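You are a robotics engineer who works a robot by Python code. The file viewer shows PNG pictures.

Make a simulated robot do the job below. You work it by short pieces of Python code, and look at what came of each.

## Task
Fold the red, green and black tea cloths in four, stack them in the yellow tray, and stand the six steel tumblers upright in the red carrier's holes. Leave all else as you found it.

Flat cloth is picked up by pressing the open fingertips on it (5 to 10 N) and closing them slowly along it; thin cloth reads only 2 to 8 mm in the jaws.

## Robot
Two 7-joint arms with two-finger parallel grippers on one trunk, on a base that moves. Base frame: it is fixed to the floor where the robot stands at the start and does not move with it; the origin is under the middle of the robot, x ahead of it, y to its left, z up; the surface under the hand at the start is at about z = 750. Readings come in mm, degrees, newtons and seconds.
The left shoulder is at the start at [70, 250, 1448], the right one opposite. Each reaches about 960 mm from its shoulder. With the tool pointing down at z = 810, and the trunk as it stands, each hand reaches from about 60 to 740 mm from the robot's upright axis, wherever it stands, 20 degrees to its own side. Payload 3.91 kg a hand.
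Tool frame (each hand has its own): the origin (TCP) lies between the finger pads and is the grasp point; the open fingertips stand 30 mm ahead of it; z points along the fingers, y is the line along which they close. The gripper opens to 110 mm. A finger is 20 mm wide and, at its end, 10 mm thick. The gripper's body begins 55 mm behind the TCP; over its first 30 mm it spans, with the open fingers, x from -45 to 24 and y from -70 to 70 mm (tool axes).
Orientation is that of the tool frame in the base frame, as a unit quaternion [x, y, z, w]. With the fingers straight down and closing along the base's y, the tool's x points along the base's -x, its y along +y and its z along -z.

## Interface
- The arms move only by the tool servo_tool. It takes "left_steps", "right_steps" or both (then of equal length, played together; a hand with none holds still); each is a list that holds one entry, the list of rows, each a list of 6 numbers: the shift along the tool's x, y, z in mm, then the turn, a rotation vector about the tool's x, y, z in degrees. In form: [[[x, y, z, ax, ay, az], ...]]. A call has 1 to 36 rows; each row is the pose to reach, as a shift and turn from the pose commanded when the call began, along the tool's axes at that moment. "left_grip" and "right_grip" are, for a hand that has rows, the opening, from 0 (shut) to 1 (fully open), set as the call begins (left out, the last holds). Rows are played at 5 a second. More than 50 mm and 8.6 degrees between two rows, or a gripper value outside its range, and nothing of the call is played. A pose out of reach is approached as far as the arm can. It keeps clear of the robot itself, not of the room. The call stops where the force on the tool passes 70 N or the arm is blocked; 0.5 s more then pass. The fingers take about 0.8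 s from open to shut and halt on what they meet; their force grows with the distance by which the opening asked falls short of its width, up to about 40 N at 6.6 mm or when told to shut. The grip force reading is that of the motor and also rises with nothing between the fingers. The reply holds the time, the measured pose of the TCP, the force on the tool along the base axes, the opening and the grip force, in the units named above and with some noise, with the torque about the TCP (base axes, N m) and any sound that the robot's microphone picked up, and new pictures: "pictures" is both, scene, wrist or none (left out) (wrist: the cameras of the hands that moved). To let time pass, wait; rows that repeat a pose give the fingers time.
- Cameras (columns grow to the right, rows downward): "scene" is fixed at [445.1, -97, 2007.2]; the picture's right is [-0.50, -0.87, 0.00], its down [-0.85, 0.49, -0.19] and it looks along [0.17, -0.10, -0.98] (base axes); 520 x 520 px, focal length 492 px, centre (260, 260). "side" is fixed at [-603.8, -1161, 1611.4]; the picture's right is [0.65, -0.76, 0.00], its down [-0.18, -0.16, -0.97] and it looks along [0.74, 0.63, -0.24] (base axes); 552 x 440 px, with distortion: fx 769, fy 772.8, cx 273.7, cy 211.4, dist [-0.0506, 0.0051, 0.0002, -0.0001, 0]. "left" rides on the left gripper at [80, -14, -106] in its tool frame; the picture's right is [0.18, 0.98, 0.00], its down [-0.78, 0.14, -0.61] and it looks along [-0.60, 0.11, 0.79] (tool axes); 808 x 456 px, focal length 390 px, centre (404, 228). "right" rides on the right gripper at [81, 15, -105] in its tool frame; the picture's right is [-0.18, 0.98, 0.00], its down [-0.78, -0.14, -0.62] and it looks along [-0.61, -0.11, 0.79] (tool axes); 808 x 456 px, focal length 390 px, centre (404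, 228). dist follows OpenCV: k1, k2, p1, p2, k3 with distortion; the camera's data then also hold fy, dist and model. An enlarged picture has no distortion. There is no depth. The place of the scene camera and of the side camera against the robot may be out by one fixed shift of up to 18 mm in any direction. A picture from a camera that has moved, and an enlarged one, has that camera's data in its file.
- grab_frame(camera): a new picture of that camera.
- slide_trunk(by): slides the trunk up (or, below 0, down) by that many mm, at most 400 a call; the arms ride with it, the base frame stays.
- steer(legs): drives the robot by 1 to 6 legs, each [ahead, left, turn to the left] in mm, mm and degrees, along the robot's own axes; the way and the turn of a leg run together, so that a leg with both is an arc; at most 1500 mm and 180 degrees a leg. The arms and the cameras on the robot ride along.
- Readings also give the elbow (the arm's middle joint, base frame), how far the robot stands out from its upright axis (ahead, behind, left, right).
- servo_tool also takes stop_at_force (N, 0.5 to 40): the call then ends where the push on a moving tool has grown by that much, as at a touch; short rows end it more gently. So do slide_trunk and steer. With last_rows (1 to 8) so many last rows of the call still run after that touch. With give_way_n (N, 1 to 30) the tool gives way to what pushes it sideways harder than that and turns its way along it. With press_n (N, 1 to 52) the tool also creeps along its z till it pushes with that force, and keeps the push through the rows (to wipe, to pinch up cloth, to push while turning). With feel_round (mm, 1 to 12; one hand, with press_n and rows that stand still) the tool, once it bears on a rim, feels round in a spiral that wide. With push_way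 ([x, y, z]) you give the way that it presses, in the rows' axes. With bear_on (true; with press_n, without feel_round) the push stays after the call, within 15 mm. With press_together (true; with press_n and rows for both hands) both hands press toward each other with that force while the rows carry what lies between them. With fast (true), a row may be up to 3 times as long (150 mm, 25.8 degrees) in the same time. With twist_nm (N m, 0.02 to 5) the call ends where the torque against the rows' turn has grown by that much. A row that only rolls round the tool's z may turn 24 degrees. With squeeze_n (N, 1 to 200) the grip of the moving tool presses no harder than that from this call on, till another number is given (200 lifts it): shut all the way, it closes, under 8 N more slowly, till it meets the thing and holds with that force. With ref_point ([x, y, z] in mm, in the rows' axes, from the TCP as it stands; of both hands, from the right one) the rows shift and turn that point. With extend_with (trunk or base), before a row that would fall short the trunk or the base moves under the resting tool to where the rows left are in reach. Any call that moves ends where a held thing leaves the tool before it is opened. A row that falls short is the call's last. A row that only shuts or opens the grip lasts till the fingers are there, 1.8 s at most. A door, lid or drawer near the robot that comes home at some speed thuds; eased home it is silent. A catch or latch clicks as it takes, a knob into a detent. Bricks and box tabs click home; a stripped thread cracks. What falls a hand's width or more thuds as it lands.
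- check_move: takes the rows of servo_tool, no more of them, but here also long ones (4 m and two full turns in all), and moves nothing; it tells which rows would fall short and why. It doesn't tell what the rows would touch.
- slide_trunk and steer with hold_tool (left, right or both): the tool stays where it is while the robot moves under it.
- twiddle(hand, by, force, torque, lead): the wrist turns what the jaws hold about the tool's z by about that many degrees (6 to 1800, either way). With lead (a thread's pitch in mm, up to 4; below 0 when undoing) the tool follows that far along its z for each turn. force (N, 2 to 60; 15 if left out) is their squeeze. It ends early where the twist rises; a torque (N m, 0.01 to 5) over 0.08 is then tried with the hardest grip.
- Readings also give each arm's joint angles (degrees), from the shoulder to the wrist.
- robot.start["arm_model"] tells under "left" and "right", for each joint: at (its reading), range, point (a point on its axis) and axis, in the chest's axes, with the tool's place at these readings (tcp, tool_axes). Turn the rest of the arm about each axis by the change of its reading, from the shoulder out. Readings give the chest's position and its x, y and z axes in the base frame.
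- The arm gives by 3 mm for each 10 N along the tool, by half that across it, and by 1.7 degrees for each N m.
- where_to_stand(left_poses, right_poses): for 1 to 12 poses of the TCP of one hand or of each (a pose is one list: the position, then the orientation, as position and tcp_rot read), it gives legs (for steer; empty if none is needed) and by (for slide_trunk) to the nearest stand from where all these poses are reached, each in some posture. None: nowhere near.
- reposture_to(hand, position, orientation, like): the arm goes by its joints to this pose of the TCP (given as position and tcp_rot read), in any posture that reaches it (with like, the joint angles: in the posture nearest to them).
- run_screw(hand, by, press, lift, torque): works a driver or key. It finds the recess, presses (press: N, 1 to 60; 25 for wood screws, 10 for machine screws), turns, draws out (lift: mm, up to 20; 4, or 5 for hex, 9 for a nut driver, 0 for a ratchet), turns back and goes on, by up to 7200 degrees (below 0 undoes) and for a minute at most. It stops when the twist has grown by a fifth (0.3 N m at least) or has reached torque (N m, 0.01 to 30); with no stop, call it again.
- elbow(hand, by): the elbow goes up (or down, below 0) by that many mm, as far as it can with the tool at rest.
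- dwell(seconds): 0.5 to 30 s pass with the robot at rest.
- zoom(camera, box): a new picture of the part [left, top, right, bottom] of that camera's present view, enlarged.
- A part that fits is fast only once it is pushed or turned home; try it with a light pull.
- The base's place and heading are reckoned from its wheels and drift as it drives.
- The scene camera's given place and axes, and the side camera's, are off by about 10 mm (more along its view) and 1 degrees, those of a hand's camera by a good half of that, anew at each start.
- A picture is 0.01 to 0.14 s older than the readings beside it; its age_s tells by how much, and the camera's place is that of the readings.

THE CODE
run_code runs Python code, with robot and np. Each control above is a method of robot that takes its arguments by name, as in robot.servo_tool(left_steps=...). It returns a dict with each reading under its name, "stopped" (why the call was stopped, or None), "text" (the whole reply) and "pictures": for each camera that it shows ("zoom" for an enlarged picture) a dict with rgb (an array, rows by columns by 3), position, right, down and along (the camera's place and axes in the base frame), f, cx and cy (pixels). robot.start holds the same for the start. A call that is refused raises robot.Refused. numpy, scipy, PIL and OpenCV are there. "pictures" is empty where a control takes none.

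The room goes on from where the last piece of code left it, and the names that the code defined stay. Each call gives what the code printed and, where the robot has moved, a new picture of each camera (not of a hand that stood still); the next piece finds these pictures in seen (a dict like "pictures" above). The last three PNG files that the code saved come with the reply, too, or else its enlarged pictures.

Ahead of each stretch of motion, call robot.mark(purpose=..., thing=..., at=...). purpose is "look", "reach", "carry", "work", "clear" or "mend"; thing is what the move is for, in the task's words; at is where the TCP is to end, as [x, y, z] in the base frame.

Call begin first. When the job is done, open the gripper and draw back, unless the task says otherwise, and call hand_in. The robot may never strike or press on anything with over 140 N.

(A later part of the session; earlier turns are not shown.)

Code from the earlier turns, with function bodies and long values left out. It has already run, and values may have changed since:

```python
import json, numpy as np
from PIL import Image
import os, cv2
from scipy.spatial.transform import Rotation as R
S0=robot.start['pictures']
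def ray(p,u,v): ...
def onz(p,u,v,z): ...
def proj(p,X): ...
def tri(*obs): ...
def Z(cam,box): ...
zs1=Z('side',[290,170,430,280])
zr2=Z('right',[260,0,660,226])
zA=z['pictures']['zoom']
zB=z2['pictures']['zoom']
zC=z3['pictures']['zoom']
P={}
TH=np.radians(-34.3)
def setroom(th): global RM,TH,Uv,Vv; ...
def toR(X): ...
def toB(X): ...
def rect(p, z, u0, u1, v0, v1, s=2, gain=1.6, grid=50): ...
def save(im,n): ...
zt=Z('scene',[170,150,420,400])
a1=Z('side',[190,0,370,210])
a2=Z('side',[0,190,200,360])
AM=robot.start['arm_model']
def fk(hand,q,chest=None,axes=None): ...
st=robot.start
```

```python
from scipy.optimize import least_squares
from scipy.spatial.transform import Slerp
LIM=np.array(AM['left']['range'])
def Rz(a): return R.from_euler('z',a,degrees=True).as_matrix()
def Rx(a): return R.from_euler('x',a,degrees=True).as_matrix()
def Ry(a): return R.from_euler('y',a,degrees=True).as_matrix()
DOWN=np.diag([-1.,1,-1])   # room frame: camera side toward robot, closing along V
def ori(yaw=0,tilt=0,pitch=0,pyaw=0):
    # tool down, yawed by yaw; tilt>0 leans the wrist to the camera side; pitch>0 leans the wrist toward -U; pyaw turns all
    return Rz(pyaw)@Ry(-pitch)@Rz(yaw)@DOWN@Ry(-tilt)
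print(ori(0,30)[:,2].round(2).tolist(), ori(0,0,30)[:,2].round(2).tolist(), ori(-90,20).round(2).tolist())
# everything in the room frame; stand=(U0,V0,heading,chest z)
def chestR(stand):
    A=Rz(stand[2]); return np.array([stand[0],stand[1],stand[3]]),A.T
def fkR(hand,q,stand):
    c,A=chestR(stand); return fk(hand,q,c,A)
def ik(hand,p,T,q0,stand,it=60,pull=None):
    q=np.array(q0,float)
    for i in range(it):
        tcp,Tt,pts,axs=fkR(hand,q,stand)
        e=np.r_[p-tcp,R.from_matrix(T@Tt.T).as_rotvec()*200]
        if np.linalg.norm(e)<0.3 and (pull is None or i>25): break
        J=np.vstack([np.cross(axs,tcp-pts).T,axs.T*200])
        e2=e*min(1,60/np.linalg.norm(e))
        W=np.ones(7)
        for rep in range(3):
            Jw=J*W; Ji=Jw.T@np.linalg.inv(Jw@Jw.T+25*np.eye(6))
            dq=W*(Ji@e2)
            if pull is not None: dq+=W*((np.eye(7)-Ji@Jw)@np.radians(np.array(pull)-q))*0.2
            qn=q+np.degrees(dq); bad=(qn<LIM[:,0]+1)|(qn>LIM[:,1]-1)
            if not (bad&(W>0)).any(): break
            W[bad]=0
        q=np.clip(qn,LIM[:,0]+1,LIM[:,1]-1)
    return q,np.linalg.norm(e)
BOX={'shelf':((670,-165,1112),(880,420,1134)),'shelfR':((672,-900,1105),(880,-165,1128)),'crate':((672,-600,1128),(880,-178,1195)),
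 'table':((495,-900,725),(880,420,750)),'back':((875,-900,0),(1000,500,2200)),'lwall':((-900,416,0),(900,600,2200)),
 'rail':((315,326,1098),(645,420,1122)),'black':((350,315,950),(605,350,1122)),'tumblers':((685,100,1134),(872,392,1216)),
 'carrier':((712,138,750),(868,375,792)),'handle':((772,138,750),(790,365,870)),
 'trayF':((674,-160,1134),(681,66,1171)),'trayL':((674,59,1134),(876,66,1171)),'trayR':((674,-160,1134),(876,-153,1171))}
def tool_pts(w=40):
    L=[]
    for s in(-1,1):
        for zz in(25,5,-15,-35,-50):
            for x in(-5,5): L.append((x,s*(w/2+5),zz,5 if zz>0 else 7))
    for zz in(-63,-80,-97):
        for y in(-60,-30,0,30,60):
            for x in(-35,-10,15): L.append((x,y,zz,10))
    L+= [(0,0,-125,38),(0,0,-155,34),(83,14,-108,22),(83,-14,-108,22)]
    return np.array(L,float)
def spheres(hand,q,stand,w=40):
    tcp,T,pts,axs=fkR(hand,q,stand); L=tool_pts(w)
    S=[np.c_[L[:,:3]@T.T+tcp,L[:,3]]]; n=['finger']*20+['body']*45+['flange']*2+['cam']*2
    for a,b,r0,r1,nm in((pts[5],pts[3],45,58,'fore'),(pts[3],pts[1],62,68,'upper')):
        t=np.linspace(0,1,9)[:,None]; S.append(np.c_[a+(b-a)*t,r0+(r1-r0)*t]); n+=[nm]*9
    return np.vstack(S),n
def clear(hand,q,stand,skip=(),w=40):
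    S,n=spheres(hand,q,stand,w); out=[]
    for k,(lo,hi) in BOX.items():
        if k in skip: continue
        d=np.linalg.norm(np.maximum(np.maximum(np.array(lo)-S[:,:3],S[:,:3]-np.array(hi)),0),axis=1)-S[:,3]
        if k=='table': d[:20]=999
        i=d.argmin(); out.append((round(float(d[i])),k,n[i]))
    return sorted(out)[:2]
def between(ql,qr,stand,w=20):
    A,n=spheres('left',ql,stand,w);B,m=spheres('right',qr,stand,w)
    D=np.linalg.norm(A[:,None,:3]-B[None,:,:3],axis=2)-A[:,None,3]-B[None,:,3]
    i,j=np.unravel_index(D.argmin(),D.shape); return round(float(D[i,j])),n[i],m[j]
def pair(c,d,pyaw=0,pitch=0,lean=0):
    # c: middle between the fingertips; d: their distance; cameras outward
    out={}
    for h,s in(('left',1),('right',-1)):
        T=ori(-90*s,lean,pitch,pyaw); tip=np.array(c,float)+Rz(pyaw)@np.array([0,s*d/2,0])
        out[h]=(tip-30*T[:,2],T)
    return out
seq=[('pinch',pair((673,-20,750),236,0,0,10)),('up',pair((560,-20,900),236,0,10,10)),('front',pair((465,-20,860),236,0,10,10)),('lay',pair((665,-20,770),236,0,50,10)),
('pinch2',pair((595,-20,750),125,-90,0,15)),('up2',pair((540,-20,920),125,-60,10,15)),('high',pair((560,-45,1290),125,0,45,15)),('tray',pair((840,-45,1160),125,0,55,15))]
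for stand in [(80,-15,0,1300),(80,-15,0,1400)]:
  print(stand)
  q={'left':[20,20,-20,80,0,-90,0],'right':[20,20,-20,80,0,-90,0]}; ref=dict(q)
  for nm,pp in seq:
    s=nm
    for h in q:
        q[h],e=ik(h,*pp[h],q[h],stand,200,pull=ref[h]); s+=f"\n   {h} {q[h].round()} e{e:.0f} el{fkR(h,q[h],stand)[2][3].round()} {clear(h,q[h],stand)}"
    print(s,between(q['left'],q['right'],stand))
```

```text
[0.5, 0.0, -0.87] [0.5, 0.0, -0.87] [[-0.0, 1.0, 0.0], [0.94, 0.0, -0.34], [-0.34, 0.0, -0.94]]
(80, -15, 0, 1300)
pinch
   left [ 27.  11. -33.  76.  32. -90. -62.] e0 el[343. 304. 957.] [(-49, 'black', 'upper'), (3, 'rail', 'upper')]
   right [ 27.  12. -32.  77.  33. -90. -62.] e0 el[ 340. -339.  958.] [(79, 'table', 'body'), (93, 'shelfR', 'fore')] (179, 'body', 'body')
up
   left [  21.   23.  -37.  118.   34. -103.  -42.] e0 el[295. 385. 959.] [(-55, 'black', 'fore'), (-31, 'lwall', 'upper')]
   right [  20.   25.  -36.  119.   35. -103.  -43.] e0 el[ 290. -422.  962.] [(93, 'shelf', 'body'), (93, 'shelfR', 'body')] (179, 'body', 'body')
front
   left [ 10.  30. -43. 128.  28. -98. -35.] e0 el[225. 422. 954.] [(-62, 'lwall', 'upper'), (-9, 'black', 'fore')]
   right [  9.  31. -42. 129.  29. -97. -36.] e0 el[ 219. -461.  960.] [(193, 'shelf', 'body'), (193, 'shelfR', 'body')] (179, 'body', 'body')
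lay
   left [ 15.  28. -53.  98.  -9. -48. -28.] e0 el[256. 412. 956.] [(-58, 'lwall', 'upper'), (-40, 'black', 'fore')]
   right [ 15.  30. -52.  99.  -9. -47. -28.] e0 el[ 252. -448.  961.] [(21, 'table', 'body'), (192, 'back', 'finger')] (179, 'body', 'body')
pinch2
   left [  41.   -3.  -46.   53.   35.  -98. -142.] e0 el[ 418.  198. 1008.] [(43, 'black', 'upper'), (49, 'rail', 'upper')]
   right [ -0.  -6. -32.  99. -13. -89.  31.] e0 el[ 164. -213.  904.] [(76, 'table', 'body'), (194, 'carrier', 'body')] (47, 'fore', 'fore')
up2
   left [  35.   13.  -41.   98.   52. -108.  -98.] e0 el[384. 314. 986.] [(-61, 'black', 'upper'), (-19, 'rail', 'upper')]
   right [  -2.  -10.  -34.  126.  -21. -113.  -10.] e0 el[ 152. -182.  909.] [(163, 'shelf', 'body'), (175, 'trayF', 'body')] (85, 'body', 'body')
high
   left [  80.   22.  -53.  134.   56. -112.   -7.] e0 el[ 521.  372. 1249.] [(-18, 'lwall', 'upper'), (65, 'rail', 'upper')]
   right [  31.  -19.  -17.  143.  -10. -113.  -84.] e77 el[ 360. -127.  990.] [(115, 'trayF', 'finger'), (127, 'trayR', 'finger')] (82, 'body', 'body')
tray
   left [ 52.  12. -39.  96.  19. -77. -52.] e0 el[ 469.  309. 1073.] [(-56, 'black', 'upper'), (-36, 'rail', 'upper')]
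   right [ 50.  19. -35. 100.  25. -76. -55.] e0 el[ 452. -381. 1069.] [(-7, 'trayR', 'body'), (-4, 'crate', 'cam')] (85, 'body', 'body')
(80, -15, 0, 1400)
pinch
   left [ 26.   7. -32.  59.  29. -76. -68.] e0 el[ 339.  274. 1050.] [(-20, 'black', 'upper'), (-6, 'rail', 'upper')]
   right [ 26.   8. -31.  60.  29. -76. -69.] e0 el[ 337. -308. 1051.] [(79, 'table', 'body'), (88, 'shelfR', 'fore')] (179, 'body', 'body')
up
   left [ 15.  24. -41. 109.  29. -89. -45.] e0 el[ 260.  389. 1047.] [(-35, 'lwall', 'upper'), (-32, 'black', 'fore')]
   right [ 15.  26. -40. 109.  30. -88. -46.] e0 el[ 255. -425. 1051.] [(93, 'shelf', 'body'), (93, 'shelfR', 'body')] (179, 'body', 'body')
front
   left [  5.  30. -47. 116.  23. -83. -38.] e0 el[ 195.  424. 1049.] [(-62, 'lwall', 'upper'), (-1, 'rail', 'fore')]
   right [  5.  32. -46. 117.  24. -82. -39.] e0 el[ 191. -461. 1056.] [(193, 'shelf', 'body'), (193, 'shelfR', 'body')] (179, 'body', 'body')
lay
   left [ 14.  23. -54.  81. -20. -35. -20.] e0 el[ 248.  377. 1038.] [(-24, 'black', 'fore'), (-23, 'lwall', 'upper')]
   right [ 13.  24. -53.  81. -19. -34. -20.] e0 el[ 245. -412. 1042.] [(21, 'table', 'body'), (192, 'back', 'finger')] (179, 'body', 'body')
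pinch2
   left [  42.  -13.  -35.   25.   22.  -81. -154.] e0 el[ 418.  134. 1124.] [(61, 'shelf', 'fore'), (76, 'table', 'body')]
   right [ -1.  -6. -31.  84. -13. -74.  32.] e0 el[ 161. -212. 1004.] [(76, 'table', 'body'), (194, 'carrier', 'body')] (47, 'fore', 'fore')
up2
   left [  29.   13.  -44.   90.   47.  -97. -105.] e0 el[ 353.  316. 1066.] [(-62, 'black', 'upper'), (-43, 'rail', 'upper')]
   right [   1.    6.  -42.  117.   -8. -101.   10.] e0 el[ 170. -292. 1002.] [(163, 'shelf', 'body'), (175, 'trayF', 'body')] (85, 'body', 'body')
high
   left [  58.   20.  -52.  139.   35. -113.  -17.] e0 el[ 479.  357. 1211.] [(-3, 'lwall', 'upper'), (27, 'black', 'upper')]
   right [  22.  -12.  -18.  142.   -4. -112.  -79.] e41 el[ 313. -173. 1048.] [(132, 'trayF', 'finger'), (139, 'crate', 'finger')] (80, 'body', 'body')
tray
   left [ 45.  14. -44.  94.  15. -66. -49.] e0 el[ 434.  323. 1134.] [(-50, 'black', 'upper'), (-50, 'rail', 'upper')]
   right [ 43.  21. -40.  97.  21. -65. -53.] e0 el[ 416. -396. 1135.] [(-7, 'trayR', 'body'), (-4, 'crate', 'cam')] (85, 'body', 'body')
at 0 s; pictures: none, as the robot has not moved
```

```python
print('other leg',toR(onz(S0['scene'],413,365,0)),'seat',toR(onz(zB,500,257,450)),toR(onz(zB,445,225,450)))
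def interp(a,b,t):
    return a[0]+(b[0]-a[0])*t, R.from_rotvec(R.from_matrix(b[1]@a[1].T).as_rotvec()*t).as_matrix()@a[1]
def simseq(stand,q,seq,verbose=True,pull=None,skip=()):
    q={h:np.array(v,float) for h,v in q.items()}
    for item in seq:
        nm,pp=item[:2]
        if len(item)>2: stand=stand[:3]+(item[2],)
        cur={h:fkR(h,q[h],stand)[:2] for h in q}; worst={h:[(999,)] for h in q}; em={h:0 for h in q}; bw=(999,)
        for t in np.linspace(0,1,9)[1:]:
            for h in pp:
                q[h],e=ik(h,*interp(cur[h],pp[h],t),q[h],stand,40,pull=pull); em[h]=max(em[h],e)
                c=clear(h,q[h],stand,skip)
                if c[0]<worst[h][0]: worst[h]=c
            bw=min(bw,between(q['left'],q['right'],stand))
        if verbose:
            print(nm,bw)
            for h in pp: print(f"   {h[0]} {q[h].round().astype(int)} e{em[h]:.0f} el{fkR(h,q[h],stand)[2][3].round().astype(int)} {worst[h]}")
    return q
def blackpair(z,V=336,pitch=40,lean=10): return pair((478,V,z),215,90,pitch,lean)
seq=[('pinch',pair((673,-20,750),236,0,0,8)),('up',pair((560,-20,900),236,0,10,8)),('front',pair((465,-20,860),236,0,10,8)),('lay',pair((660,-20,760),236,0,0,8)),
('lift',pair((640,-20,800),200,-20,5,10)),('pinch2',pair((578,-20,750),125,-90,0,15)),('up2',pair((570,-20,920),125,-60,10,15)),('mid',pair((600,-45,1100),125,-10,40,15)),('high',pair((640,-45,1320),125,0,55,15),1480),('tray0',pair((840,-45,1270),125,0,45,15)),('tray',pair((715,-45,1145),125,0,25,15))]
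for stand in [(90,-130,10,1370)]:
    q0={'left':st['left_joint angles'],'right':[15,15,-30,80,20,-80,-50]}
    q0['right'],e=ik('right',*seq[0][1]['right'],q0['right'],stand,100)
    simseq(stand,q0,seq)
```

```text
other leg [ 435.2 -440.1    0. ] seat [ 451.9 -286.5  450. ] [ 504.6 -180.1  450. ]
pinch (120, 'body', 'body')
   l [ 32  11 -40  59  36 -78 -74] e0 el[ 324  228 1045] [(25, 'carrier', 'finger'), (29, 'black', 'upper')]
   r [ 22   8 -31  71  25 -82 -55] e0 el[ 372 -381 1010] [(80, 'table', 'body'), (90, 'shelfR', 'fore')]
up (173, 'body', 'body')
   l [ 18  26 -37 109  34 -93 -58] e0 el[ 212  313 1028] [(15, 'black', 'fore'), (36, 'rail', 'fore')]
   r [  10   14  -35  114   16 -100  -41] e0 el[ 297 -435  989] [(53, 'shelfR', 'fore'), (56, 'shelf', 'fore')]
front (172, 'body', 'body')
   l [  5  32 -38 118  29 -87 -55] e0 el[ 124  336 1027] [(18, 'lwall', 'upper'), (60, 'black', 'fore')]
   r [ -2  17 -40 120   8 -95 -36] e0 el[ 220 -462  984] [(106, 'shelf', 'body'), (106, 'shelfR', 'body')]
lay (173, 'body', 'body')
   l [ 31  12 -41  64  36 -81 -72] e0 el[ 311  238 1040] [(23, 'black', 'fore'), (51, 'rail', 'fore')]
   r [ 21  10 -32  75  25 -84 -53] e0 el[ 364 -390 1007] [(77, 'shelfR', 'fore'), (83, 'shelf', 'fore')]
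lift (143, 'body', 'body')
   l [ 34  13 -43  68  41 -82 -89] e0 el[ 325  247 1051] [(10, 'black', 'upper'), (29, 'rail', 'upper')]
   r [ 11   7 -31  93  12 -87 -29] e0 el[ 296 -386  983] [(76, 'shelfR', 'fore'), (82, 'shelf', 'fore')]
pinch2 (42, 'fore', 'fore')
   l [  43   -1  -63   44   47  -86 -150] e0 el[ 394  153 1086] [(14, 'black', 'upper'), (33, 'rail', 'upper')]
   r [ -5 -17 -25  86 -27 -76  37] e0 el[ 161 -240  992] [(78, 'table', 'body'), (208, 'carrier', 'body')]
up2 (48, 'fore', 'fore')
   l [  38   15  -47   85   55  -99 -115] e0 el[ 343  264 1071] [(-36, 'shelf', 'fore'), (-17, 'trayF', 'fore')]
   r [  -1  -11  -35  111  -24 -103    5] e0 el[ 193 -272  981] [(98, 'table', 'body'), (204, 'shelf', 'fore')]
mid (72, 'body', 'body')
   l [ 24  18 -31 125  32 -90 -67] e0 el[ 262  274 1028] [(-15, 'black', 'upper'), (-6, 'shelf', 'fore')]
   r [  18    8  -41  132   -9 -108  -37] e0 el[ 345 -378  998] [(60, 'shelf', 'finger'), (66, 'trayF', 'finger')]
high (85, 'body', 'body')
   l [ 31  14 -31 131  19 -92 -60] e0 el[ 312  251 1155] [(11, 'rail', 'upper'), (30, 'black', 'upper')]
   r [  30   10  -37  135   -2 -104  -47] e0 el[ 420 -385 1147] [(91, 'trayF', 'finger'), (95, 'crate', 'finger')]
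tray0 (86, 'body', 'body')
   l [ 47   5 -30  88  26 -78 -70] e0 el[ 408  210 1221] [(15, 'back', 'finger'), (75, 'tumblers', 'body')]
   r [ 41  10 -26  99  13 -86 -56] e0 el[ 480 -372 1196] [(15, 'back', 'finger'), (83, 'crate', 'finger')]
tray (86, 'body', 'body')
   l [ 34   9 -32  98  30 -92 -64] e0 el[ 336  224 1161] [(-5, 'trayF', 'finger'), (-1, 'shelf', 'finger')]
   r [ 27   9 -27 107  18 -97 -50] e0 el[ 403 -382 1136] [(-5, 'trayF', 'finger'), (-1, 'shelf', 'finger')]
at 0 s; pictures: none, as the robot has not moved
```

```python
stand=(90,-180,15,1368)
qr0=np.array(st['right_joint angles'])
for tip in [(480,-170,880),(450,-200,950),(560,-140,830)]:
    T=ori(90,8); p=np.array(tip,float)-30*T[:,2]
    q1,e=ik('right',p,T,[5,15,-35,110,15,-95,-45],stand,100)
    print(tip,q1,e)
    a=fkR('right',qr0,stand)[0]
    for t in np.linspace(0,1,11):
        q=qr0+(q1-qr0)*t; tcp,Tt,pts,_=fkR('right',q,stand)
        d=np.linalg.norm(np.cross(tcp-a,p-a))/np.linalg.norm(p-a)
        print('  ',tcp.round(),round(d),pts[3].round(),clear('right',q,stand,w=110))
```

```text
(480, -170, 880) [   0.5   12.9  -31.6  118.9   17.3 -105.8  -36.6] 0.2771588831813604
   [ 531. -407. 1275.] 0 [ 359. -712. 1581.] [(128, 'crate', 'finger'), (167, 'shelfR', 'finger')]
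   [ 545. -354. 1265.] 43 [ 355. -750. 1513.] [(124, 'crate', 'finger'), (149, 'shelfR', 'finger')]
   [ 578. -320. 1279.] 92 [ 349. -774. 1440.] [(106, 'crate', 'body'), (140, 'shelfR', 'finger')]
   [ 626. -315. 1293.] 132 [ 342. -783. 1363.] [(85, 'crate', 'body'), (132, 'shelfR', 'finger')]
   [ 678. -336. 1284.] 163 [ 332. -777. 1287.] [(50, 'crate', 'body'), (111, 'shelfR', 'body')]
   [ 718. -366. 1239.] 193 [ 322. -756. 1213.] [(-10, 'crate', 'body'), (52, 'shelfR', 'body')]
   [ 733. -383. 1158.] 218 [ 311. -721. 1145.] [(-10, 'crate', 'body'), (-10, 'shelfR', 'body')]
   [ 714. -370. 1061.] 222 [ 299. -673. 1085.] [(-10, 'crate', 'body'), (-8, 'shelfR', 'body')]
   [ 659. -322.  973.] 186 [ 286. -614. 1036.] [(31, 'shelfR', 'body'), (47, 'crate', 'body')]
   [ 576. -251.  919.] 108 [ 273. -547.  999.] [(96, 'shelfR', 'body'), (114, 'crate', 'body')]
   [ 480. -174.  910.] 0 [ 260. -473.  977.] [(147, 'shelfR', 'fore'), (149, 'crate', 'fore')]
(450, -200, 950) [   6.2   23.6  -37.8  132.1   29.5 -112.1  -21.5] 0.13855498410236783
   [ 531. -407. 1275.] 0 [ 359. -712. 1581.] [(128, 'crate', 'finger'), (167, 'shelfR', 'finger')]
   [ 534. -350. 1265.] 42 [ 354. -747. 1520.] [(133, 'crate', 'body'), (160, 'shelfR', 'finger')]
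   [ 557. -310. 1281.] 91 [ 349. -771. 1455.] [(126, 'crate', 'body'), (163, 'shelfR', 'finger')]
   [ 597. -297. 1301.] 128 [ 343. -782. 1386.] [(110, 'crate', 'body'), (163, 'shelfR', 'body')]
   [ 644. -311. 1299.] 150 [ 338. -781. 1316.] [(74, 'crate', 'body'), (138, 'shelfR', 'body')]
   [ 682. -335. 1263.] 167 [ 334. -766. 1248.] [(7, 'crate', 'body'), (72, 'shelfR', 'body')]
   [ 696. -348. 1193.] 183 [ 329. -739. 1183.] [(-7, 'crate', 'finger'), (10, 'shelfR', 'finger')]
   [ 676. -337. 1109.] 184 [ 325. -701. 1124.] [(-7, 'crate', 'finger'), (15, 'shelfR', 'finger')]
   [ 621. -300. 1034.] 153 [ 322. -653. 1074.] [(19, 'shelfR', 'finger'), (34, 'crate', 'finger')]
   [ 540. -250.  988.] 87 [ 317. -596. 1032.] [(94, 'shelfR', 'body'), (102, 'crate', 'body')]
   [ 450. -204.  980.] 0 [ 312. -532. 1002.] [(154, 'shelf', 'body'), (154, 'shelfR', 'body')]
(560, -140, 830) [  9.    9.7 -30.7 100.8  18.8 -97.5 -41.3] 0.037608305303734935
   [ 531. -407. 1275.] 0 [ 359. -712. 1581.] [(128, 'crate', 'finger'), (167, 'shelfR', 'finger')]
   [ 559. -360. 1273.] 47 [ 353. -751. 1512.] [(112, 'crate', 'finger'), (143, 'shelfR', 'finger')]
   [ 605. -334. 1292.] 101 [ 347. -775. 1437.] [(87, 'crate', 'finger'), (128, 'shelfR', 'finger')]
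   [ 665. -341. 1307.] 152 [ 341. -783. 1358.] [(63, 'crate', 'finger'), (125, 'shelfR', 'finger')]
   [ 726. -373. 1294.] 199 [ 336. -774. 1279.] [(35, 'crate', 'body'), (84, 'back', 'finger')]
   [ 774. -409. 1240.] 242 [ 332. -749. 1204.] [(-10, 'crate', 'body'), (44, 'back', 'finger')]
   [ 796. -426. 1148.] 272 [ 329. -708. 1135.] [(-38, 'crate', 'flange'), (-10, 'shelfR', 'body')]
   [ 784. -403. 1038.] 271 [ 325. -654. 1077.] [(-22, 'crate', 'cam'), (-22, 'shelfR', 'cam')]
   [ 736. -339.  939.] 222 [ 322. -589. 1030.] [(35, 'shelfR', 'fore'), (47, 'crate', 'fore')]
   [ 657. -245.  875.] 127 [ 317. -516.  998.] [(59, 'shelfR', 'fore'), (73, 'crate', 'fore')]
   [ 560. -144.  860.] 0 [ 311. -437.  981.] [(81, 'shelfR', 'fore'), (83, 'shelf', 'fore')]
at 0 s; pictures: none, as the robot has not moved
```

```python
stand0=(0,0,34.4,1447.5); ql0=np.array(st['left_joint angles'])
for tip,tl,pit in [((430,-250,880),8,10),((400,-280,880),8,10),((420,-260,860),8,0),((400,-300,900),8,15),((380,-300,860),8,5)]:
    T=ori(90,tl,pit); p=np.array(tip,float)-30*T[:,2]
    q1,e=ik('right',p,T,[-10,10,-25,120,15,-100,-45],stand,100)
    a=fkR('right',qr0,stand0)[0]; b=fkR('right',q1,stand0)[0]; out=[]
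    for t in np.linspace(0,1,21):
        q=qr0+(q1-qr0)*t; tcp,Tt,pts,_=fkR('right',q,stand0)
        d=np.linalg.norm(np.cross(tcp-a,b-a))/np.linalg.norm(b-a)
        out.append((clear('right',q,stand0,w=110)[0],round(d),tcp.round(),between(ql0,q,stand0,110)[0]))
    print(tip,q1,round(e),b,'\n   ',min(out,key=lambda o:o[0]),max(o[1] for o in out),min(o[3] for o in out))
```

```text
(430, -250, 880) [-18.9  18.1 -25.2 132.8   6.  -95.1 -43.8] 0 [340.5  41.3 988.8] 
    ((28, 'trayF', 'finger'), 163, array([ 594.,   17., 1201.]), 281) 163 118
(400, -280, 880) [-26.1  21.6 -23.  136.7   6.1 -91.4 -43.7] 0 [322.1   2.9 988.8] 
    ((53, 'trayF', 'finger'), 149, array([ 568.,   14., 1198.]), 269) 149 148
(420, -260, 860) [ -17.6   17.2  -21.1  128.7   15.2 -100.1  -45.6] 0 [339.2  30.2 969.2] 
    ((2, 'trayF', 'finger'), 189, array([ 626.,   -2., 1191.]), 307) 190 129
(400, -300, 900) [-30.2  24.7 -21.5 141.1   3.4 -87.6 -43.3] 0 [ 326.4  -16.7 1008.2] 
    ((74, 'trayF', 'finger'), 131, array([ 545.,   18., 1211.]), 259) 131 167
(380, -300, 860) [-29.3  22.9 -19.7 135.1  11.2 -90.2 -45.1] 0 [312.3 -21.7 969.1] 
    ((44, 'trayF', 'finger'), 151, array([ 577.,   16., 1225.]), 284) 159 168
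at 0 s; pictures: none, as the robot has not moved
```

```python
last=dict(robot.start); LOG=[]
def upd(r):
    global last
    for k,v in r.items():
        if k!='pictures': last[k]=v
    LOG.append({k:v for k,v in r.items() if k not in('pictures','text')}); return r
def pose(h): return toR(last[h+'_position']), RM@R.from_quat(last[h+'_tcp_rot']).as_matrix()
def tip(h): p,T=pose(h); return p+30*T[:,2]
def curstand():
    c=toR(last['chest position']); ax=RM@np.array(last['chest axes'])[0]
    return (c[0],c[1],np.degrees(np.arctan2(ax[1],ax[0])),c[2])
def curq(): return {h:np.array(last[h+'_joint angles']) for h in('left','right')}
def show(hs=('left','right')):
    print('t',last['time_s'],'stopped',last.get('stopped'),'stand',np.array(curstand()))
    for h in hs:
        print(' ',h,'tip',tip(h),'z',pose(h)[1][:,2].round(2).tolist(),'F',toR(last[h+'_wrist_force']),'w',last[h+'_width'],'gf',last[h+'_gripper_force'],'q',curq()[h].round().astype(int),'el',toR(last[h+'_elbow']).round(),clear(h,curq()[h],curstand()))
def mark(purpose,thing,atR): robot.mark(purpose=purpose,thing=thing,at=[round(float(x),1) for x in toB(atR)])
T=ori(90,8,15); p=np.array([400,-300,900.])-30*T[:,2]
q1,e=ik('right',p,T,[-10,10,-25,120,15,-100,-45],stand,100)
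b,Tb,_,_=fkR('right',q1,stand0)
mark('reach','red tea cloth',b)
r=upd(robot.reposture_to(hand='right',position=toB(b).tolist(),orientation=R.from_matrix(RM.T@Tb).as_quat().tolist(),like=q1.tolist()))
print(r['text']); show()
```

```text
Traceback (most recent call last):
  File "code12", line 23, in <module>
    r=upd(robot.reposture_to(hand='right',position=toB(b).tolist(),orientation=R.from_matrix(RM.T@Tb).as_quat().tolist(),like=q1.tolist()))
          ~~~~~~~~~~~~~~~~~~^^^^^^^^^^^^^^^^^^^^^^^^^^^^^^^^^^^^^^^^^^^^^^^^^^^^^^^^^^^^^^^^^^^^^^^^^^^^^^^^^^^^^^^^^^^^^^^^^^^^^^^^^^^^^^
Refused: it found no way there; nothing moved
at 0 s; pictures: scene, side
```

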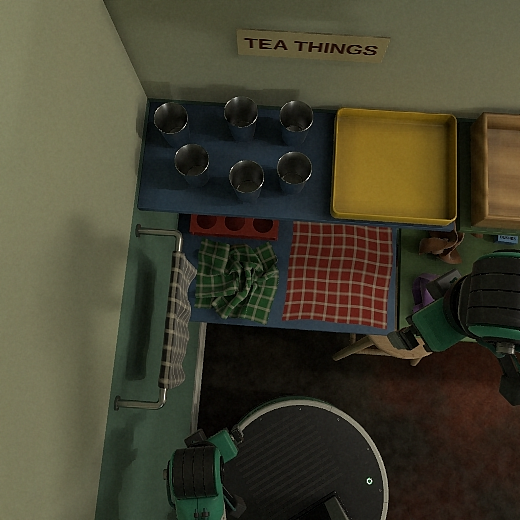

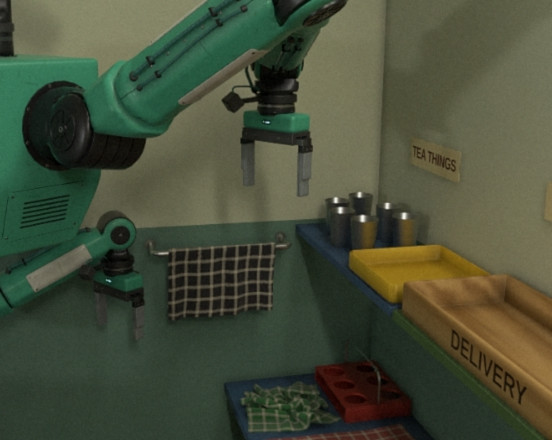

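```python
cands=[]
for x in(300,340,380):
  for y in(-150,-220,-290):
    for zz in(900,950,1000):
      for pit in(15,35):
        # pose in the base frame at the start stand
        Tb_=Rz(34.3)@ori(70,8,pit); pb=toR([x,y,zz])
        q1,e=ik('right',pb,Tb_,[-15,15,-15,120,10,-80,-50],stand0,100)
        if e>1 or q1[3]>136: continue
        a=fkR('right',qr0,stand0)[0]; out=[]
        for t in np.linspace(0,1,15):
            q=qr0+(q1-qr0)*t; tcp,Tt,pts,_=fkR('right',q,stand0)
            d=np.linalg.norm(np.cross(tcp-a,pb-a))/np.linalg.norm(pb-a)
            out.append((clear('right',q,stand0,w=110)[0],round(d)))
        cands.append((min(o[0] for o in out),max(o[1] for o in out),(x,y,zz,pit),q1,pb,Tb_))
cands.sort(key=lambda c:-c[0][0])
for c in cands[:14]: print(c[:4],c[4])
```

```text
((106, 'shelf', 'finger'), 100, (300, -150, 1000, 35), array([-36.6,  13.1, -22. , 135.5, -12.3, -59.7, -45.4])) [ 332.4   45.1 1000. ]
((87, 'trayF', 'finger'), 111, (300, -150, 950, 35), array([-37. ,  12.1, -20.9, 127.8, -12.4, -51.9, -45.2])) [332.4  45.1 950. ]
((76, 'shelf', 'finger'), 114, (300, -290, 1000, 35), array([-44.4,  26.5,   0.1, 135.7,  13.5, -50.3, -51.8])) [ 411.3  -70.5 1000. ]
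((73, 'shelf', 'finger'), 112, (300, -220, 950, 35), array([-39.9,  18.8, -11.8, 129. ,  -0.7, -48.3, -48.6])) [371.8 -12.7 950. ]
((73, 'trayF', 'finger'), 111, (340, -150, 1000, 35), array([-29.6,  12.6, -21.4, 132.9,  -8.8, -63.5, -46.4])) [ 365.4   67.7 1000. ]
((66, 'trayF', 'finger'), 114, (340, -220, 1000, 35), array([-32.8,  19.5, -11.3, 134.1,   3. , -59.8, -49.2])) [ 404.8    9.9 1000. ]
((64, 'trayF', 'finger'), 126, (300, -150, 900, 35), array([-36.4,  10.8, -19.8, 119.6, -12.7, -44.6, -45.1])) [332.4  45.1 900. ]
((56, 'shelf', 'finger'), 122, (340, -150, 950, 35), array([-30.5,  11.8, -20.6, 125.4,  -9.3, -55.4, -46.2])) [365.4  67.7 950. ]
((53, 'trayF', 'finger'), 118, (300, -290, 950, 35), array([-43.1,  25.3,  -2.7, 128. ,  11.7, -43.7, -52.5])) [411.3 -70.5 950. ]
((50, 'shelf', 'finger'), 126, (300, -220, 900, 35), array([-38.6,  17.4, -12.4, 120.8,  -1.4, -41.5, -49.1])) [371.8 -12.7 900. ]
((48, 'trayF', 'finger'), 145, (300, -150, 1000, 15), array([-25.1,  12.7, -21.8, 135.7,   1. , -88.5, -45.4])) [ 332.4   45.1 1000. ]
((45, 'trayF', 'finger'), 120, (340, -290, 1000, 35), array([-36.6,  26.1,  -0.9, 133. ,  15.6, -54.9, -52.8])) [ 444.3  -48.  1000. ]
((44, 'trayF', 'finger'), 125, (380, -150, 1000, 35), array([-22.9,  12. , -20.8, 129.5,  -5.8, -66.4, -47.2])) [ 398.4   90.2 1000. ]
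((42, 'trayF', 'finger'), 123, (340, -220, 950, 35), array([-33.1,  18.5, -12.1, 126.5,   1.9, -52.1, -49.7])) [404.8   9.9 950. ]
at 0 s; pictures: none, as the robot has not moved
```

```python
order=[(300,-220,950,35),(340,-220,1000,35),(300,-290,1000,35),(340,-150,950,35),(300,-150,950,35)]
done=False
for key in order:
    c=[c for c in cands if c[2]==key][0]
    mark('reach','red tea cloth',c[4])
    try:
        r=upd(robot.reposture_to(hand='right',position=toB(c[4]).tolist(),orientation=R.from_matrix(RM.T@c[5]).as_quat().tolist(),like=c[3].tolist()))
        print(key,r['text']); show(); done=True; break
    except robot.Refused as ex: print(key,ex)
```

```text
(300, -220, 950, 35) it found no way there; nothing moved
(340, -220, 1000, 35) it found no way there; nothing moved
(300, -290, 1000, 35) it found no way there; nothing moved
(340, -150, 950, 35) it found no way there; nothing moved
(300, -150, 950, 35) it found no way there; nothing moved
at 0 s; pictures: scene, side
```

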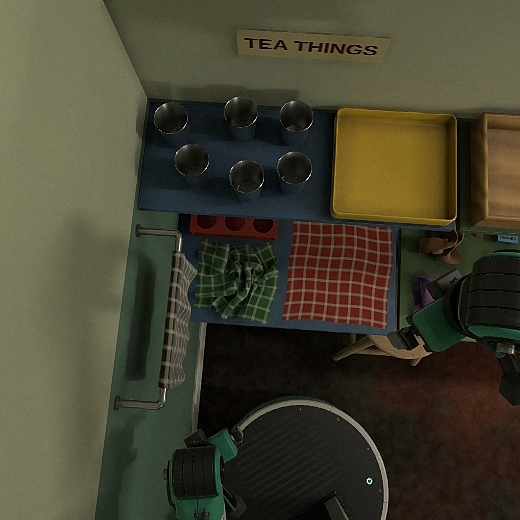

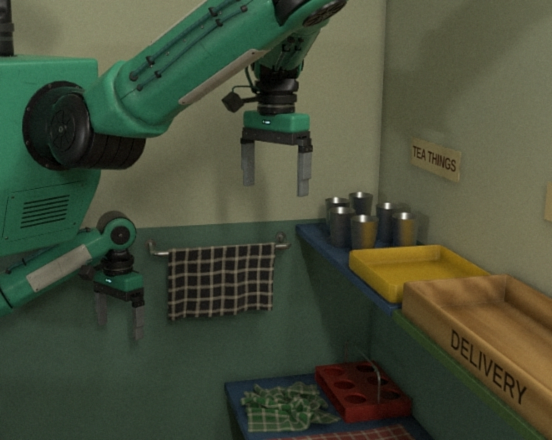

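```python
def row(p0,T0,p,T):
    return [float(x) for x in np.r_[T0.T@(p-p0),np.degrees(R.from_matrix(T0.T@T).as_rotvec())]]
p0,T0=pose('right')
c=[c for c in cands if c[2]==(300,-220,950,35)][0]
r=robot.check_move(right_steps=[[row(p0,T0,c[4],c[5])]]); print(r)
r=robot.check_move(right_steps=[[row(p0,T0,c[4],Rz(34.3)@ori(0,0,0))]]); print(r['text'])
r=robot.check_move(right_steps=[[row(p0,T0,toR([450,-250,950]),Rz(34.3)@ori(70,8,0))]]); print(r['text'])
```

```text
{'stopped': None, 'text': 'right hand would fall short: row 1 (row 1: joint 4 at its end (1 is at the shoulder); short by 355.0 mm and 68.0 degrees; another posture of the arm reaches the last pose; with extend_with the robot looks for a place from which the rows are in reach)', 'right hand would fall short': 'row 1 (row 1: joint 4 at its end (1 is at the shoulder); short by 355.0 mm and 68.0 degrees; another posture of the arm reaches the last pose; with extend_with the robot looks for a place from which the rows are in reach)', 'pictures': {}}
right hand would fall short: row 1 (row 1: joint 1, 2 at its end (1 is at the shoulder); short by 133.0 mm and 0.0 degrees; another posture of the arm reaches the last pose; with extend_with the robot looks for a place from which the rows are in reach)
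right hand would fall short: row 1 (row 1: joint 1, 2 at its end (1 is at the shoulder); short by 105.0 mm and 18.0 degrees; another posture of the arm reaches the last pose; with extend_with the robot looks for a place from which the rows are in reach)
at 0 s; pictures: scene, side
```

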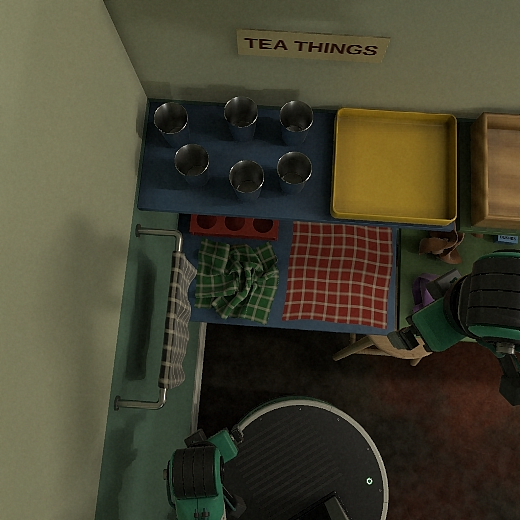

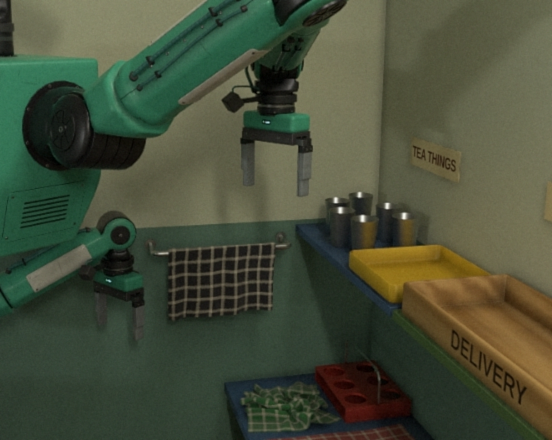

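```python
def jpath(hand,qa,qb,stnd,other=None):
    a=fkR(hand,qa,stnd)[0]; b=fkR(hand,qb,stnd)[0]; out=[]
    for t in np.linspace(0,1,15):
        q=qa+(qb-qa)*t; tcp,Tt,pts,_=fkR(hand,q,stnd)
        s=np.clip((tcp-a)@(b-a)/((b-a)@(b-a)),0,1)
        out.append((clear(hand,q,stnd,w=110)[0],round(np.linalg.norm(tcp-a-s*(b-a))),round(np.linalg.norm(tcp-a-t*(b-a))),round(np.degrees(np.arccos(-Tt[2,2])))))
    return min(o[0] for o in out),max(o[1] for o in out),max(o[2] for o in out),max(o[3] for o in out)
for key in order+[(300,-150,1000,35)]:
    c=[c for c in cands if c[2]==key][0]; print(key,jpath('right',qr0,c[3],stand0))
tries=[]
for (x,y,zz,pit,yaw) in [(300,-150,1000,35,70),(330,-200,1000,55,70),(330,-200,1000,55,20),(300,-200,960,50,40)]:
    Tb_=Rz(34.3)@ori(yaw,8,pit); pb=toR([x,y,zz])
    q1,e=ik('right',pb,Tb_,[-35,15,-15,120,0,-40,-50],stand0,100)
    print((x,y,zz,pit,yaw),q1,round(e),jpath('right',qr0,q1,stand0)); tries.append((pb,Tb_,q1))
```

```text
(300, -220, 950, 35) ((73, 'shelf', 'finger'), 112, 165, 87)
(340, -220, 1000, 35) ((66, 'trayF', 'finger'), 114, 169, 90)
(300, -290, 1000, 35) ((76, 'shelf', 'finger'), 114, 179, 88)
(340, -150, 950, 35) ((56, 'shelf', 'finger'), 122, 164, 88)
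(300, -150, 950, 35) ((87, 'trayF', 'finger'), 111, 149, 86)
(300, -150, 1000, 35) ((106, 'shelf', 'finger'), 100, 136, 88)
(300, -150, 1000, 35, 70) [-38.5   8.3 -19.  135.5 -10.8 -58.6 -51.8] 0 ((104, 'shelf', 'finger'), 99, 138, 90)
(330, -200, 1000, 55, 70) [-42.7  11.5 -10.9 129.9 -11.3 -28.7 -50.6] 0 ((117, 'trayF', 'finger'), 79, 107, 90)
(330, -200, 1000, 55, 20) [-45.8  -6.6  -3.1 127.9   5.  -20.3 -31.7] 0 ((120, 'shelf', 'finger'), 78, 118, 99)
(300, -200, 960, 50, 40) [-47.5   0.8  -5.8 125.1  -2.1 -21.6 -38.2] 0 ((113, 'shelf', 'finger'), 82, 126, 93)
at 0 s; pictures: none, as the robot has not moved
```

```python
for pb,Tb_,q1 in [tries[0],tries[1],tries[3]]:
    mark('reach','red tea cloth',pb)
    try:
        r=upd(robot.reposture_to(hand='right',position=toB(pb).tolist(),orientation=R.from_matrix(RM.T@Tb_).as_quat().tolist(),like=q1.tolist()))
        print(r['text']); show(); break
    except robot.Refused as ex: print(ex)
```

```text
it found no way there; nothing moved
it found no way there; nothing moved
it found no way there; nothing moved
at 0 s; pictures: scene, side
```

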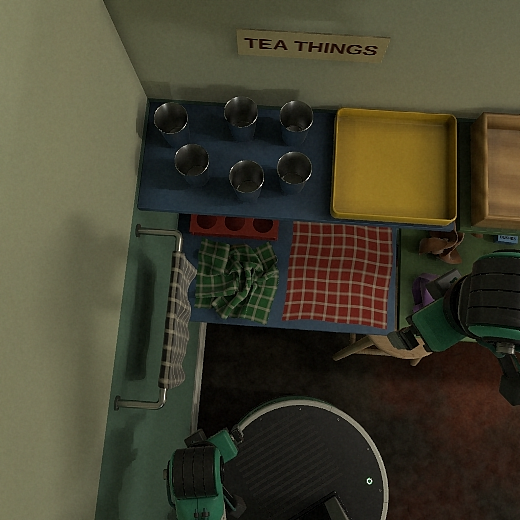

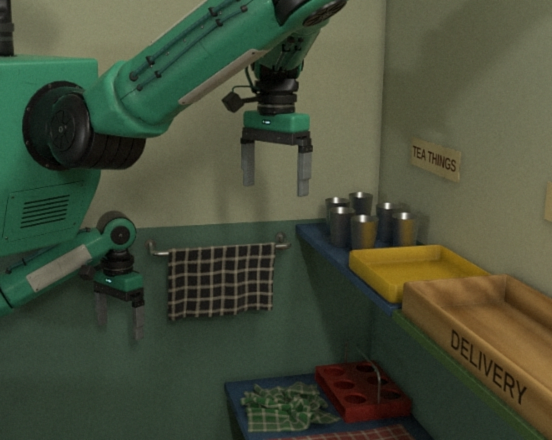

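```python
def chk(hand,poses):
    p0,T0=pose(hand); rows=[]
    for p,T in poses: rows.append(row(p0,T0,p,T))
    return robot.check_move(**{hand+'_steps':[rows]})['text']
for pb,Tb_,q1 in tries[:2]+[(c[4],c[5],c[3]) for c in cands if c[2] in order[:2]]:
    ps=[fkR('right',qr0+(q1-qr0)*t,stand0)[:2] for t in np.linspace(0,1,21)[1:]]
    # my own prediction
    q=qr0.copy()
    for p,T in ps: q,e=ik('right',p,T,q,stand0,40)
    print(q1,'minnorm',q,round(e)); print('   ',chk('right',ps)[:700])
```

```text
[-38.5   8.3 -19.  135.5 -10.8 -58.6 -51.8] minnorm [-39.8   4.2 -16.7 135.5  -9.4 -57.8 -57.1] 0
    right hand would fall short: row 13, 14, 15, 16, 17, 18, 19, 20 (row 13: joint 4 at its end (1 is at the shoulder); short by 7.0 mm and 90.0 degrees; another posture of the arm reaches the last pose; with extend_with the robot looks for a place from which the rows are in reach)
[-42.7  11.5 -10.9 129.9 -11.3 -28.7 -50.6] minnorm [-42.9  10.1 -10.1 129.9  -9.2 -28.5 -53.7] 0
    right hand would fall short: row 14, 15, 16, 17, 18, 19, 20 (row 14: joint 4 at its end (1 is at the shoulder); short by 8.0 mm and 109.0 degrees; another posture of the arm reaches the last pose; with extend_with the robot looks for a place from which the rows are in reach)
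[-39.9  18.8 -11.8 129.   -0.7 -48.3 -48.6] minnorm [-40.3  17.  -10.7 129.1   0.2 -48.3 -51.2] 0
    right hand would fall short: row 13, 14, 15, 16, 17, 18, 19, 20 (row 13: joint 3, 4, 5 at its end (1 is at the shoulder); short by 10.0 mm and 85.0 degrees; another posture of the arm reaches the last pose; with extend_with the robot looks for a place from which the rows are in reach)
[-32.8  19.5 -11.3 134.1   3.  -59.8 -49.2] minnorm [-33.2  17.8 -10.3 134.2   3.5 -59.9 -51.3] 0
    right hand would fall short: row 13, 14, 15, 16, 17, 18, 19, 20 (row 13: joint 4, 5 at its end (1 is at the shoulder); short by 7.0 mm and 82.0 degrees; another posture of the arm reaches the last pose; with extend_with the robot looks for a place from which the rows are in reach)
at 0 s; pictures: scene, side
```

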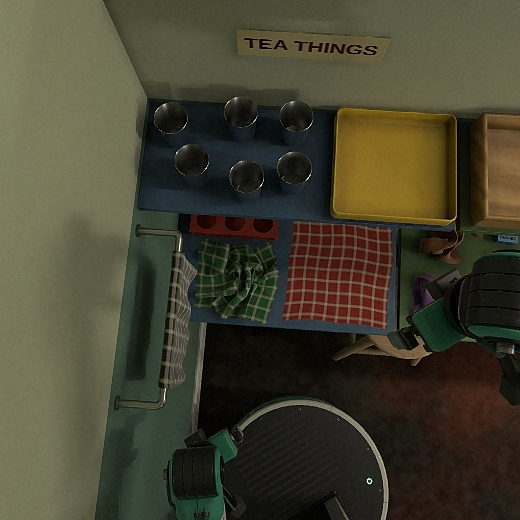

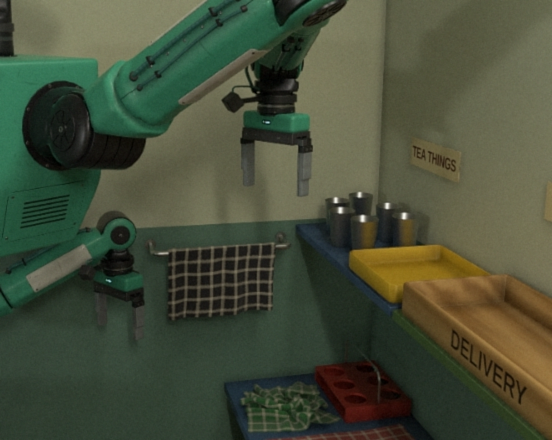

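```python
def repo(hand,q,purpose,thing):
    p,T,_,_=fkR(hand,q,curstand()); mark(purpose,thing,p)
    return upd(robot.reposture_to(hand=hand,position=toB(p).tolist(),orientation=R.from_matrix(RM.T@T).as_quat().tolist(),like=[float(x) for x in q]))
q1=[c for c in cands if c[2]==(300,-220,950,35)][0][3]
for f in(0.75,0.6,0.45):
    try:
        r=repo('right',qr0+(q1-qr0)*f,'reach','red tea cloth'); print(f,qr0+(q1-qr0)*f); show(); break
    except robot.Refused as ex: print(f,ex)
```

```text
0.75 it found no way there; nothing moved
0.6 it found no way there; nothing moved
0.45 [-23.2  75.7   3.1 132.8 -35.5  17.3 -94.3]
t 3.0 stopped None stand [   3.3   -0.6   34.3 1447.1]
  left tip [244.8 243.  967.9] z [-0.01, 0.0, -1.0] F [ 0.1 -0.  -0.2] w 110.2 gf 0.0 q [  -8   -3  -30  121   -8 -115   26] el [ -97.  197. 1050.] [(60, 'rail', 'body'), (83, 'black', 'body')]
  right tip [ 506.2   68.5 1272.3] z [-0.04, 0.99, -0.15] F [-0.9  0.1  0.5] w 110.2 gf 0.1 q [-23  76   3 133 -36  17 -94] el [ 402. -499. 1353.] [(131, 'trayF', 'body'), (153, 'trayL', 'body')]
at 3 s; pictures: scene, right, side
```

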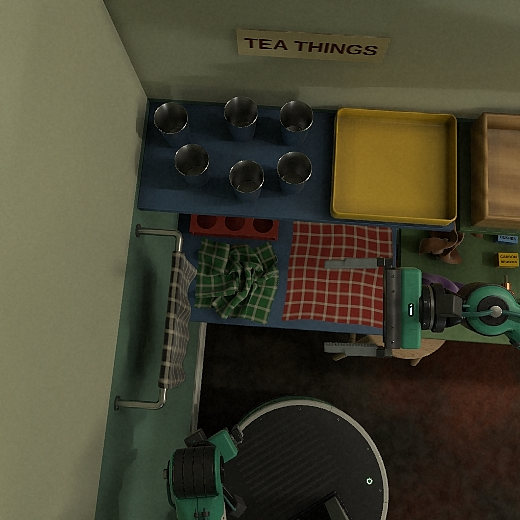

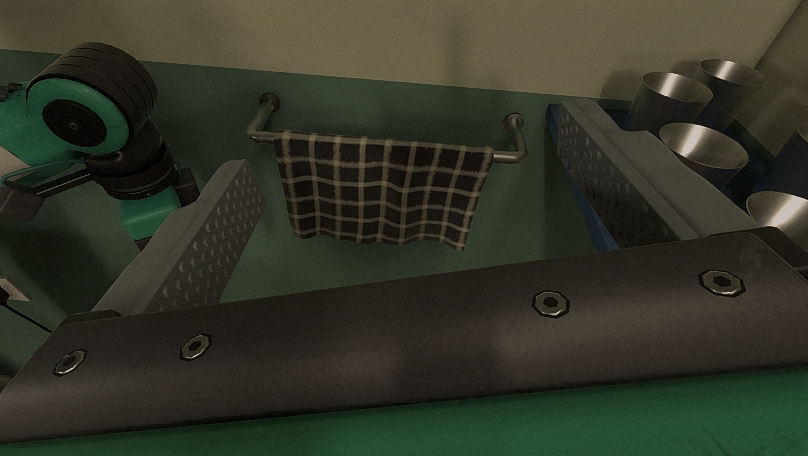

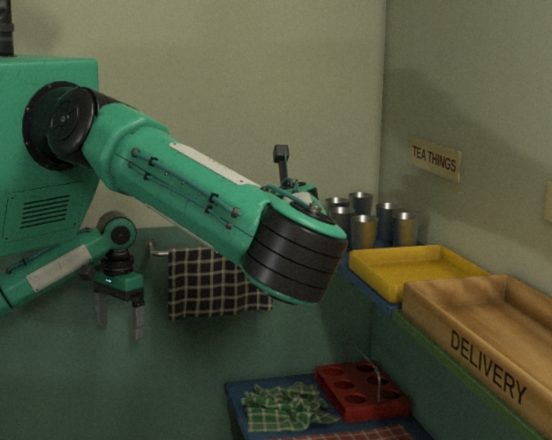

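```python
S1=dict(seen); st1=dict(last)
c1=Z('right',[235,80,545,260]); c2=Z('scene',[310,240,450,380]); c3=Z('right',[600,40,808,240])
c4=Z('side',[240,135,340,235])
```

```text
at 3 s; pictures: 044_zoom.png, 045_zoom.png, 046_zoom.png
```

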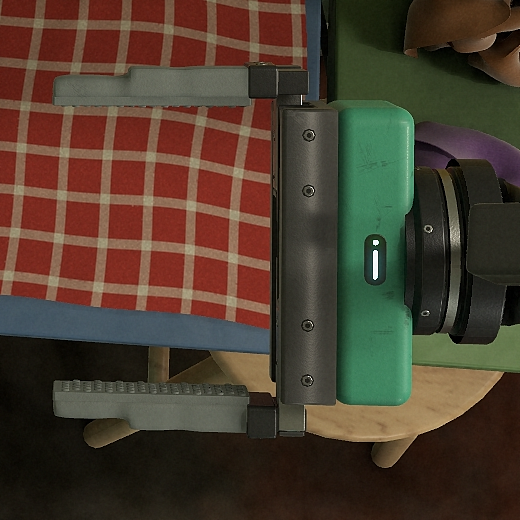

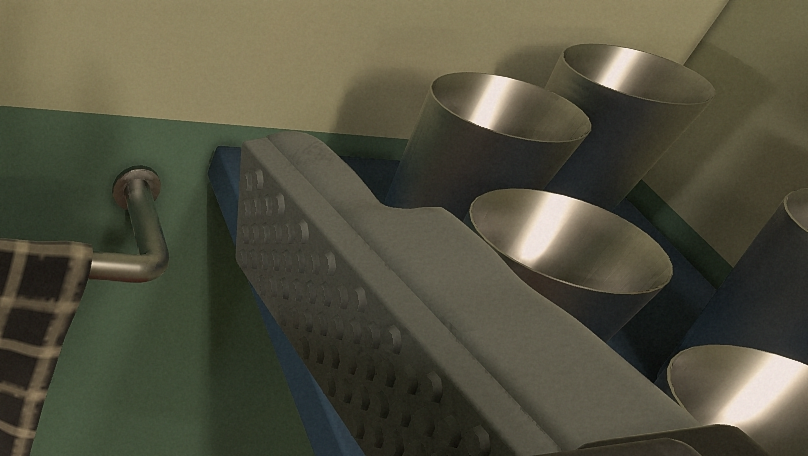

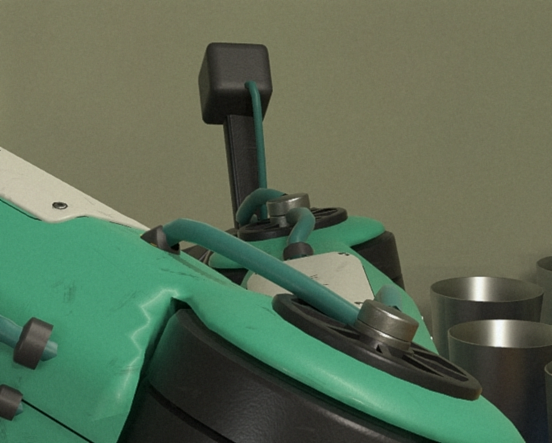

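```python
def toolpt(s,h,x): return np.array(s[h+'_position'])+R.from_quat(s[h+'_tcp_rot']).as_matrix()@np.array(x,float)
for x in[(10,55,30),(10,-55,30),(10,65,30),(10,-65,30)]: print(x,proj(c2,toolpt(st1,'right',x)))
for x in[(10,55,30),(10,-55,30),(-10,55,30),(-10,-55,30)]: print(x,proj(a1,toolpt(st,'right',x)),proj(a2,toolpt(st,'left',x)), proj(S0['right'],toolpt(st,'right',x)),proj(S0['left'],toolpt(st,'left',x)))
try:
    r=repo('right',q1,'reach','red tea cloth'); show()
except robot.Refused as ex: print(ex)
```

```text
(10, 55, 30) [ 83.1 106.2]
(10, -55, 30) [ 82.  381.8]
(10, 65, 30) [83.2 80.9]
(10, -65, 30) [ 81.9 406.7]
(10, 55, 30) [217.6 403.6] [292.6 359.8] [545.6 137.5] [539.6 178.1]
(10, -55, 30) [321.9 423.2] [378.5 395.9] [267.1 182.7] [261.4 132.5]
(-10, 55, 30) [233.7 399.9] [312.1 352.8] [543.6 182.9] [521.7 217.3]
(-10, -55, 30) [337.7 419.1] [398.1 388.3] [285.  221.7] [263.5 178.1]
t 6.0 stopped None stand [   1.6   -0.4   34.3 1447.8]
  left tip [244.6 243.  967.9] z [-0.01, 0.0, -1.0] F [ 0.1 -0.1  0. ] w 110.2 gf 0.1 q [  -8   -3  -30  120   -8 -115   26] el [ -97.  197. 1051.] [(61, 'rail', 'body'), (83, 'black', 'body')]
  right tip [386.5  -0.8 925.7] z [0.43, 0.45, -0.79] F [-0.2 -0.3 -0.2] w 110.2 gf 0.1 q [-40  20 -13 129  -2 -48 -47] el [  86. -404. 1145.] [(272, 'shelf', 'body'), (273, 'table', 'cam')]
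at 6 s; pictures: scene, right, side
```

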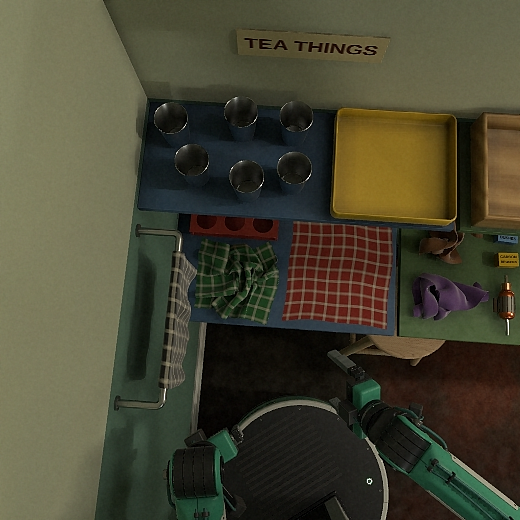

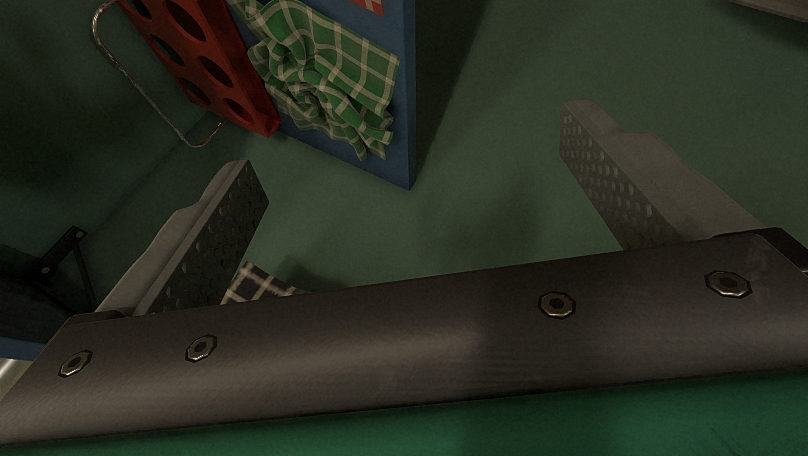

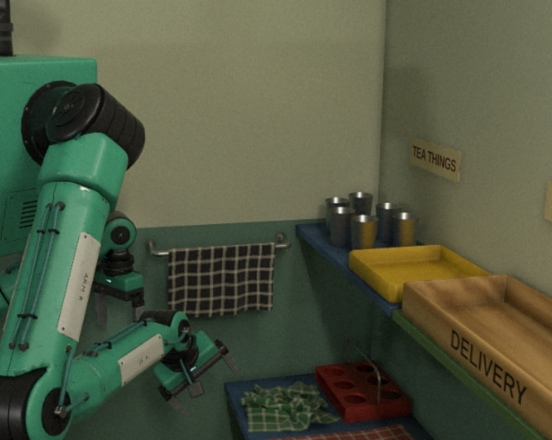

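```python
S2=dict(seen); st2=dict(last)
def up(p,box,s=3,gain=1.8,name=None,step=20):
    # enlarged crop with pixel ticks, in the picture's own coordinates
    x0,y0,x1,y1=box; im=p['rgb'][y0:y1,x0:x1]
    im=cv2.resize(im,None,fx=s,fy=s,interpolation=cv2.INTER_CUBIC); im=np.clip(255*(im/255.)**(1/gain),0,255).astype(np.uint8)
    for x in range((x0//step+1)*step,x1,step):
        cv2.line(im,(int((x-x0)*s),0),(int((x-x0)*s),6),(255,255,0),1); cv2.putText(im,str(x),(int((x-x0)*s)-12,18),0,0.35,(255,255,0),1)
    for y in range((y0//step+1)*step,y1,step):
        cv2.line(im,(0,int((y-y0)*s)),(6,int((y-y0)*s)),(255,255,0),1); cv2.putText(im,str(y),(8,int((y-y0)*s)+4),0,0.35,(255,255,0),1)
    if name: save(im,name)
    return im
def br(p,name,gain=1.8): save(np.clip(255*(p['rgb']/255.)**(1/gain),0,255).astype(np.uint8),name)
d1=Z('right',[220,0,640,237]); d2=Z('left',[220,90,620,316]); d3=Z('right',[60,0,440,214])
br(d1,'a.png'); br(d2,'b.png',1.3); br(d3,'c.png')
d4=Z('scene',[310,330,410,430]); d5=Z('side',[140,310,270,430]); d6=Z('scene',[270,205,410,345])
```

```text
at 6 s; pictures: a.png, b.png, c.png
```

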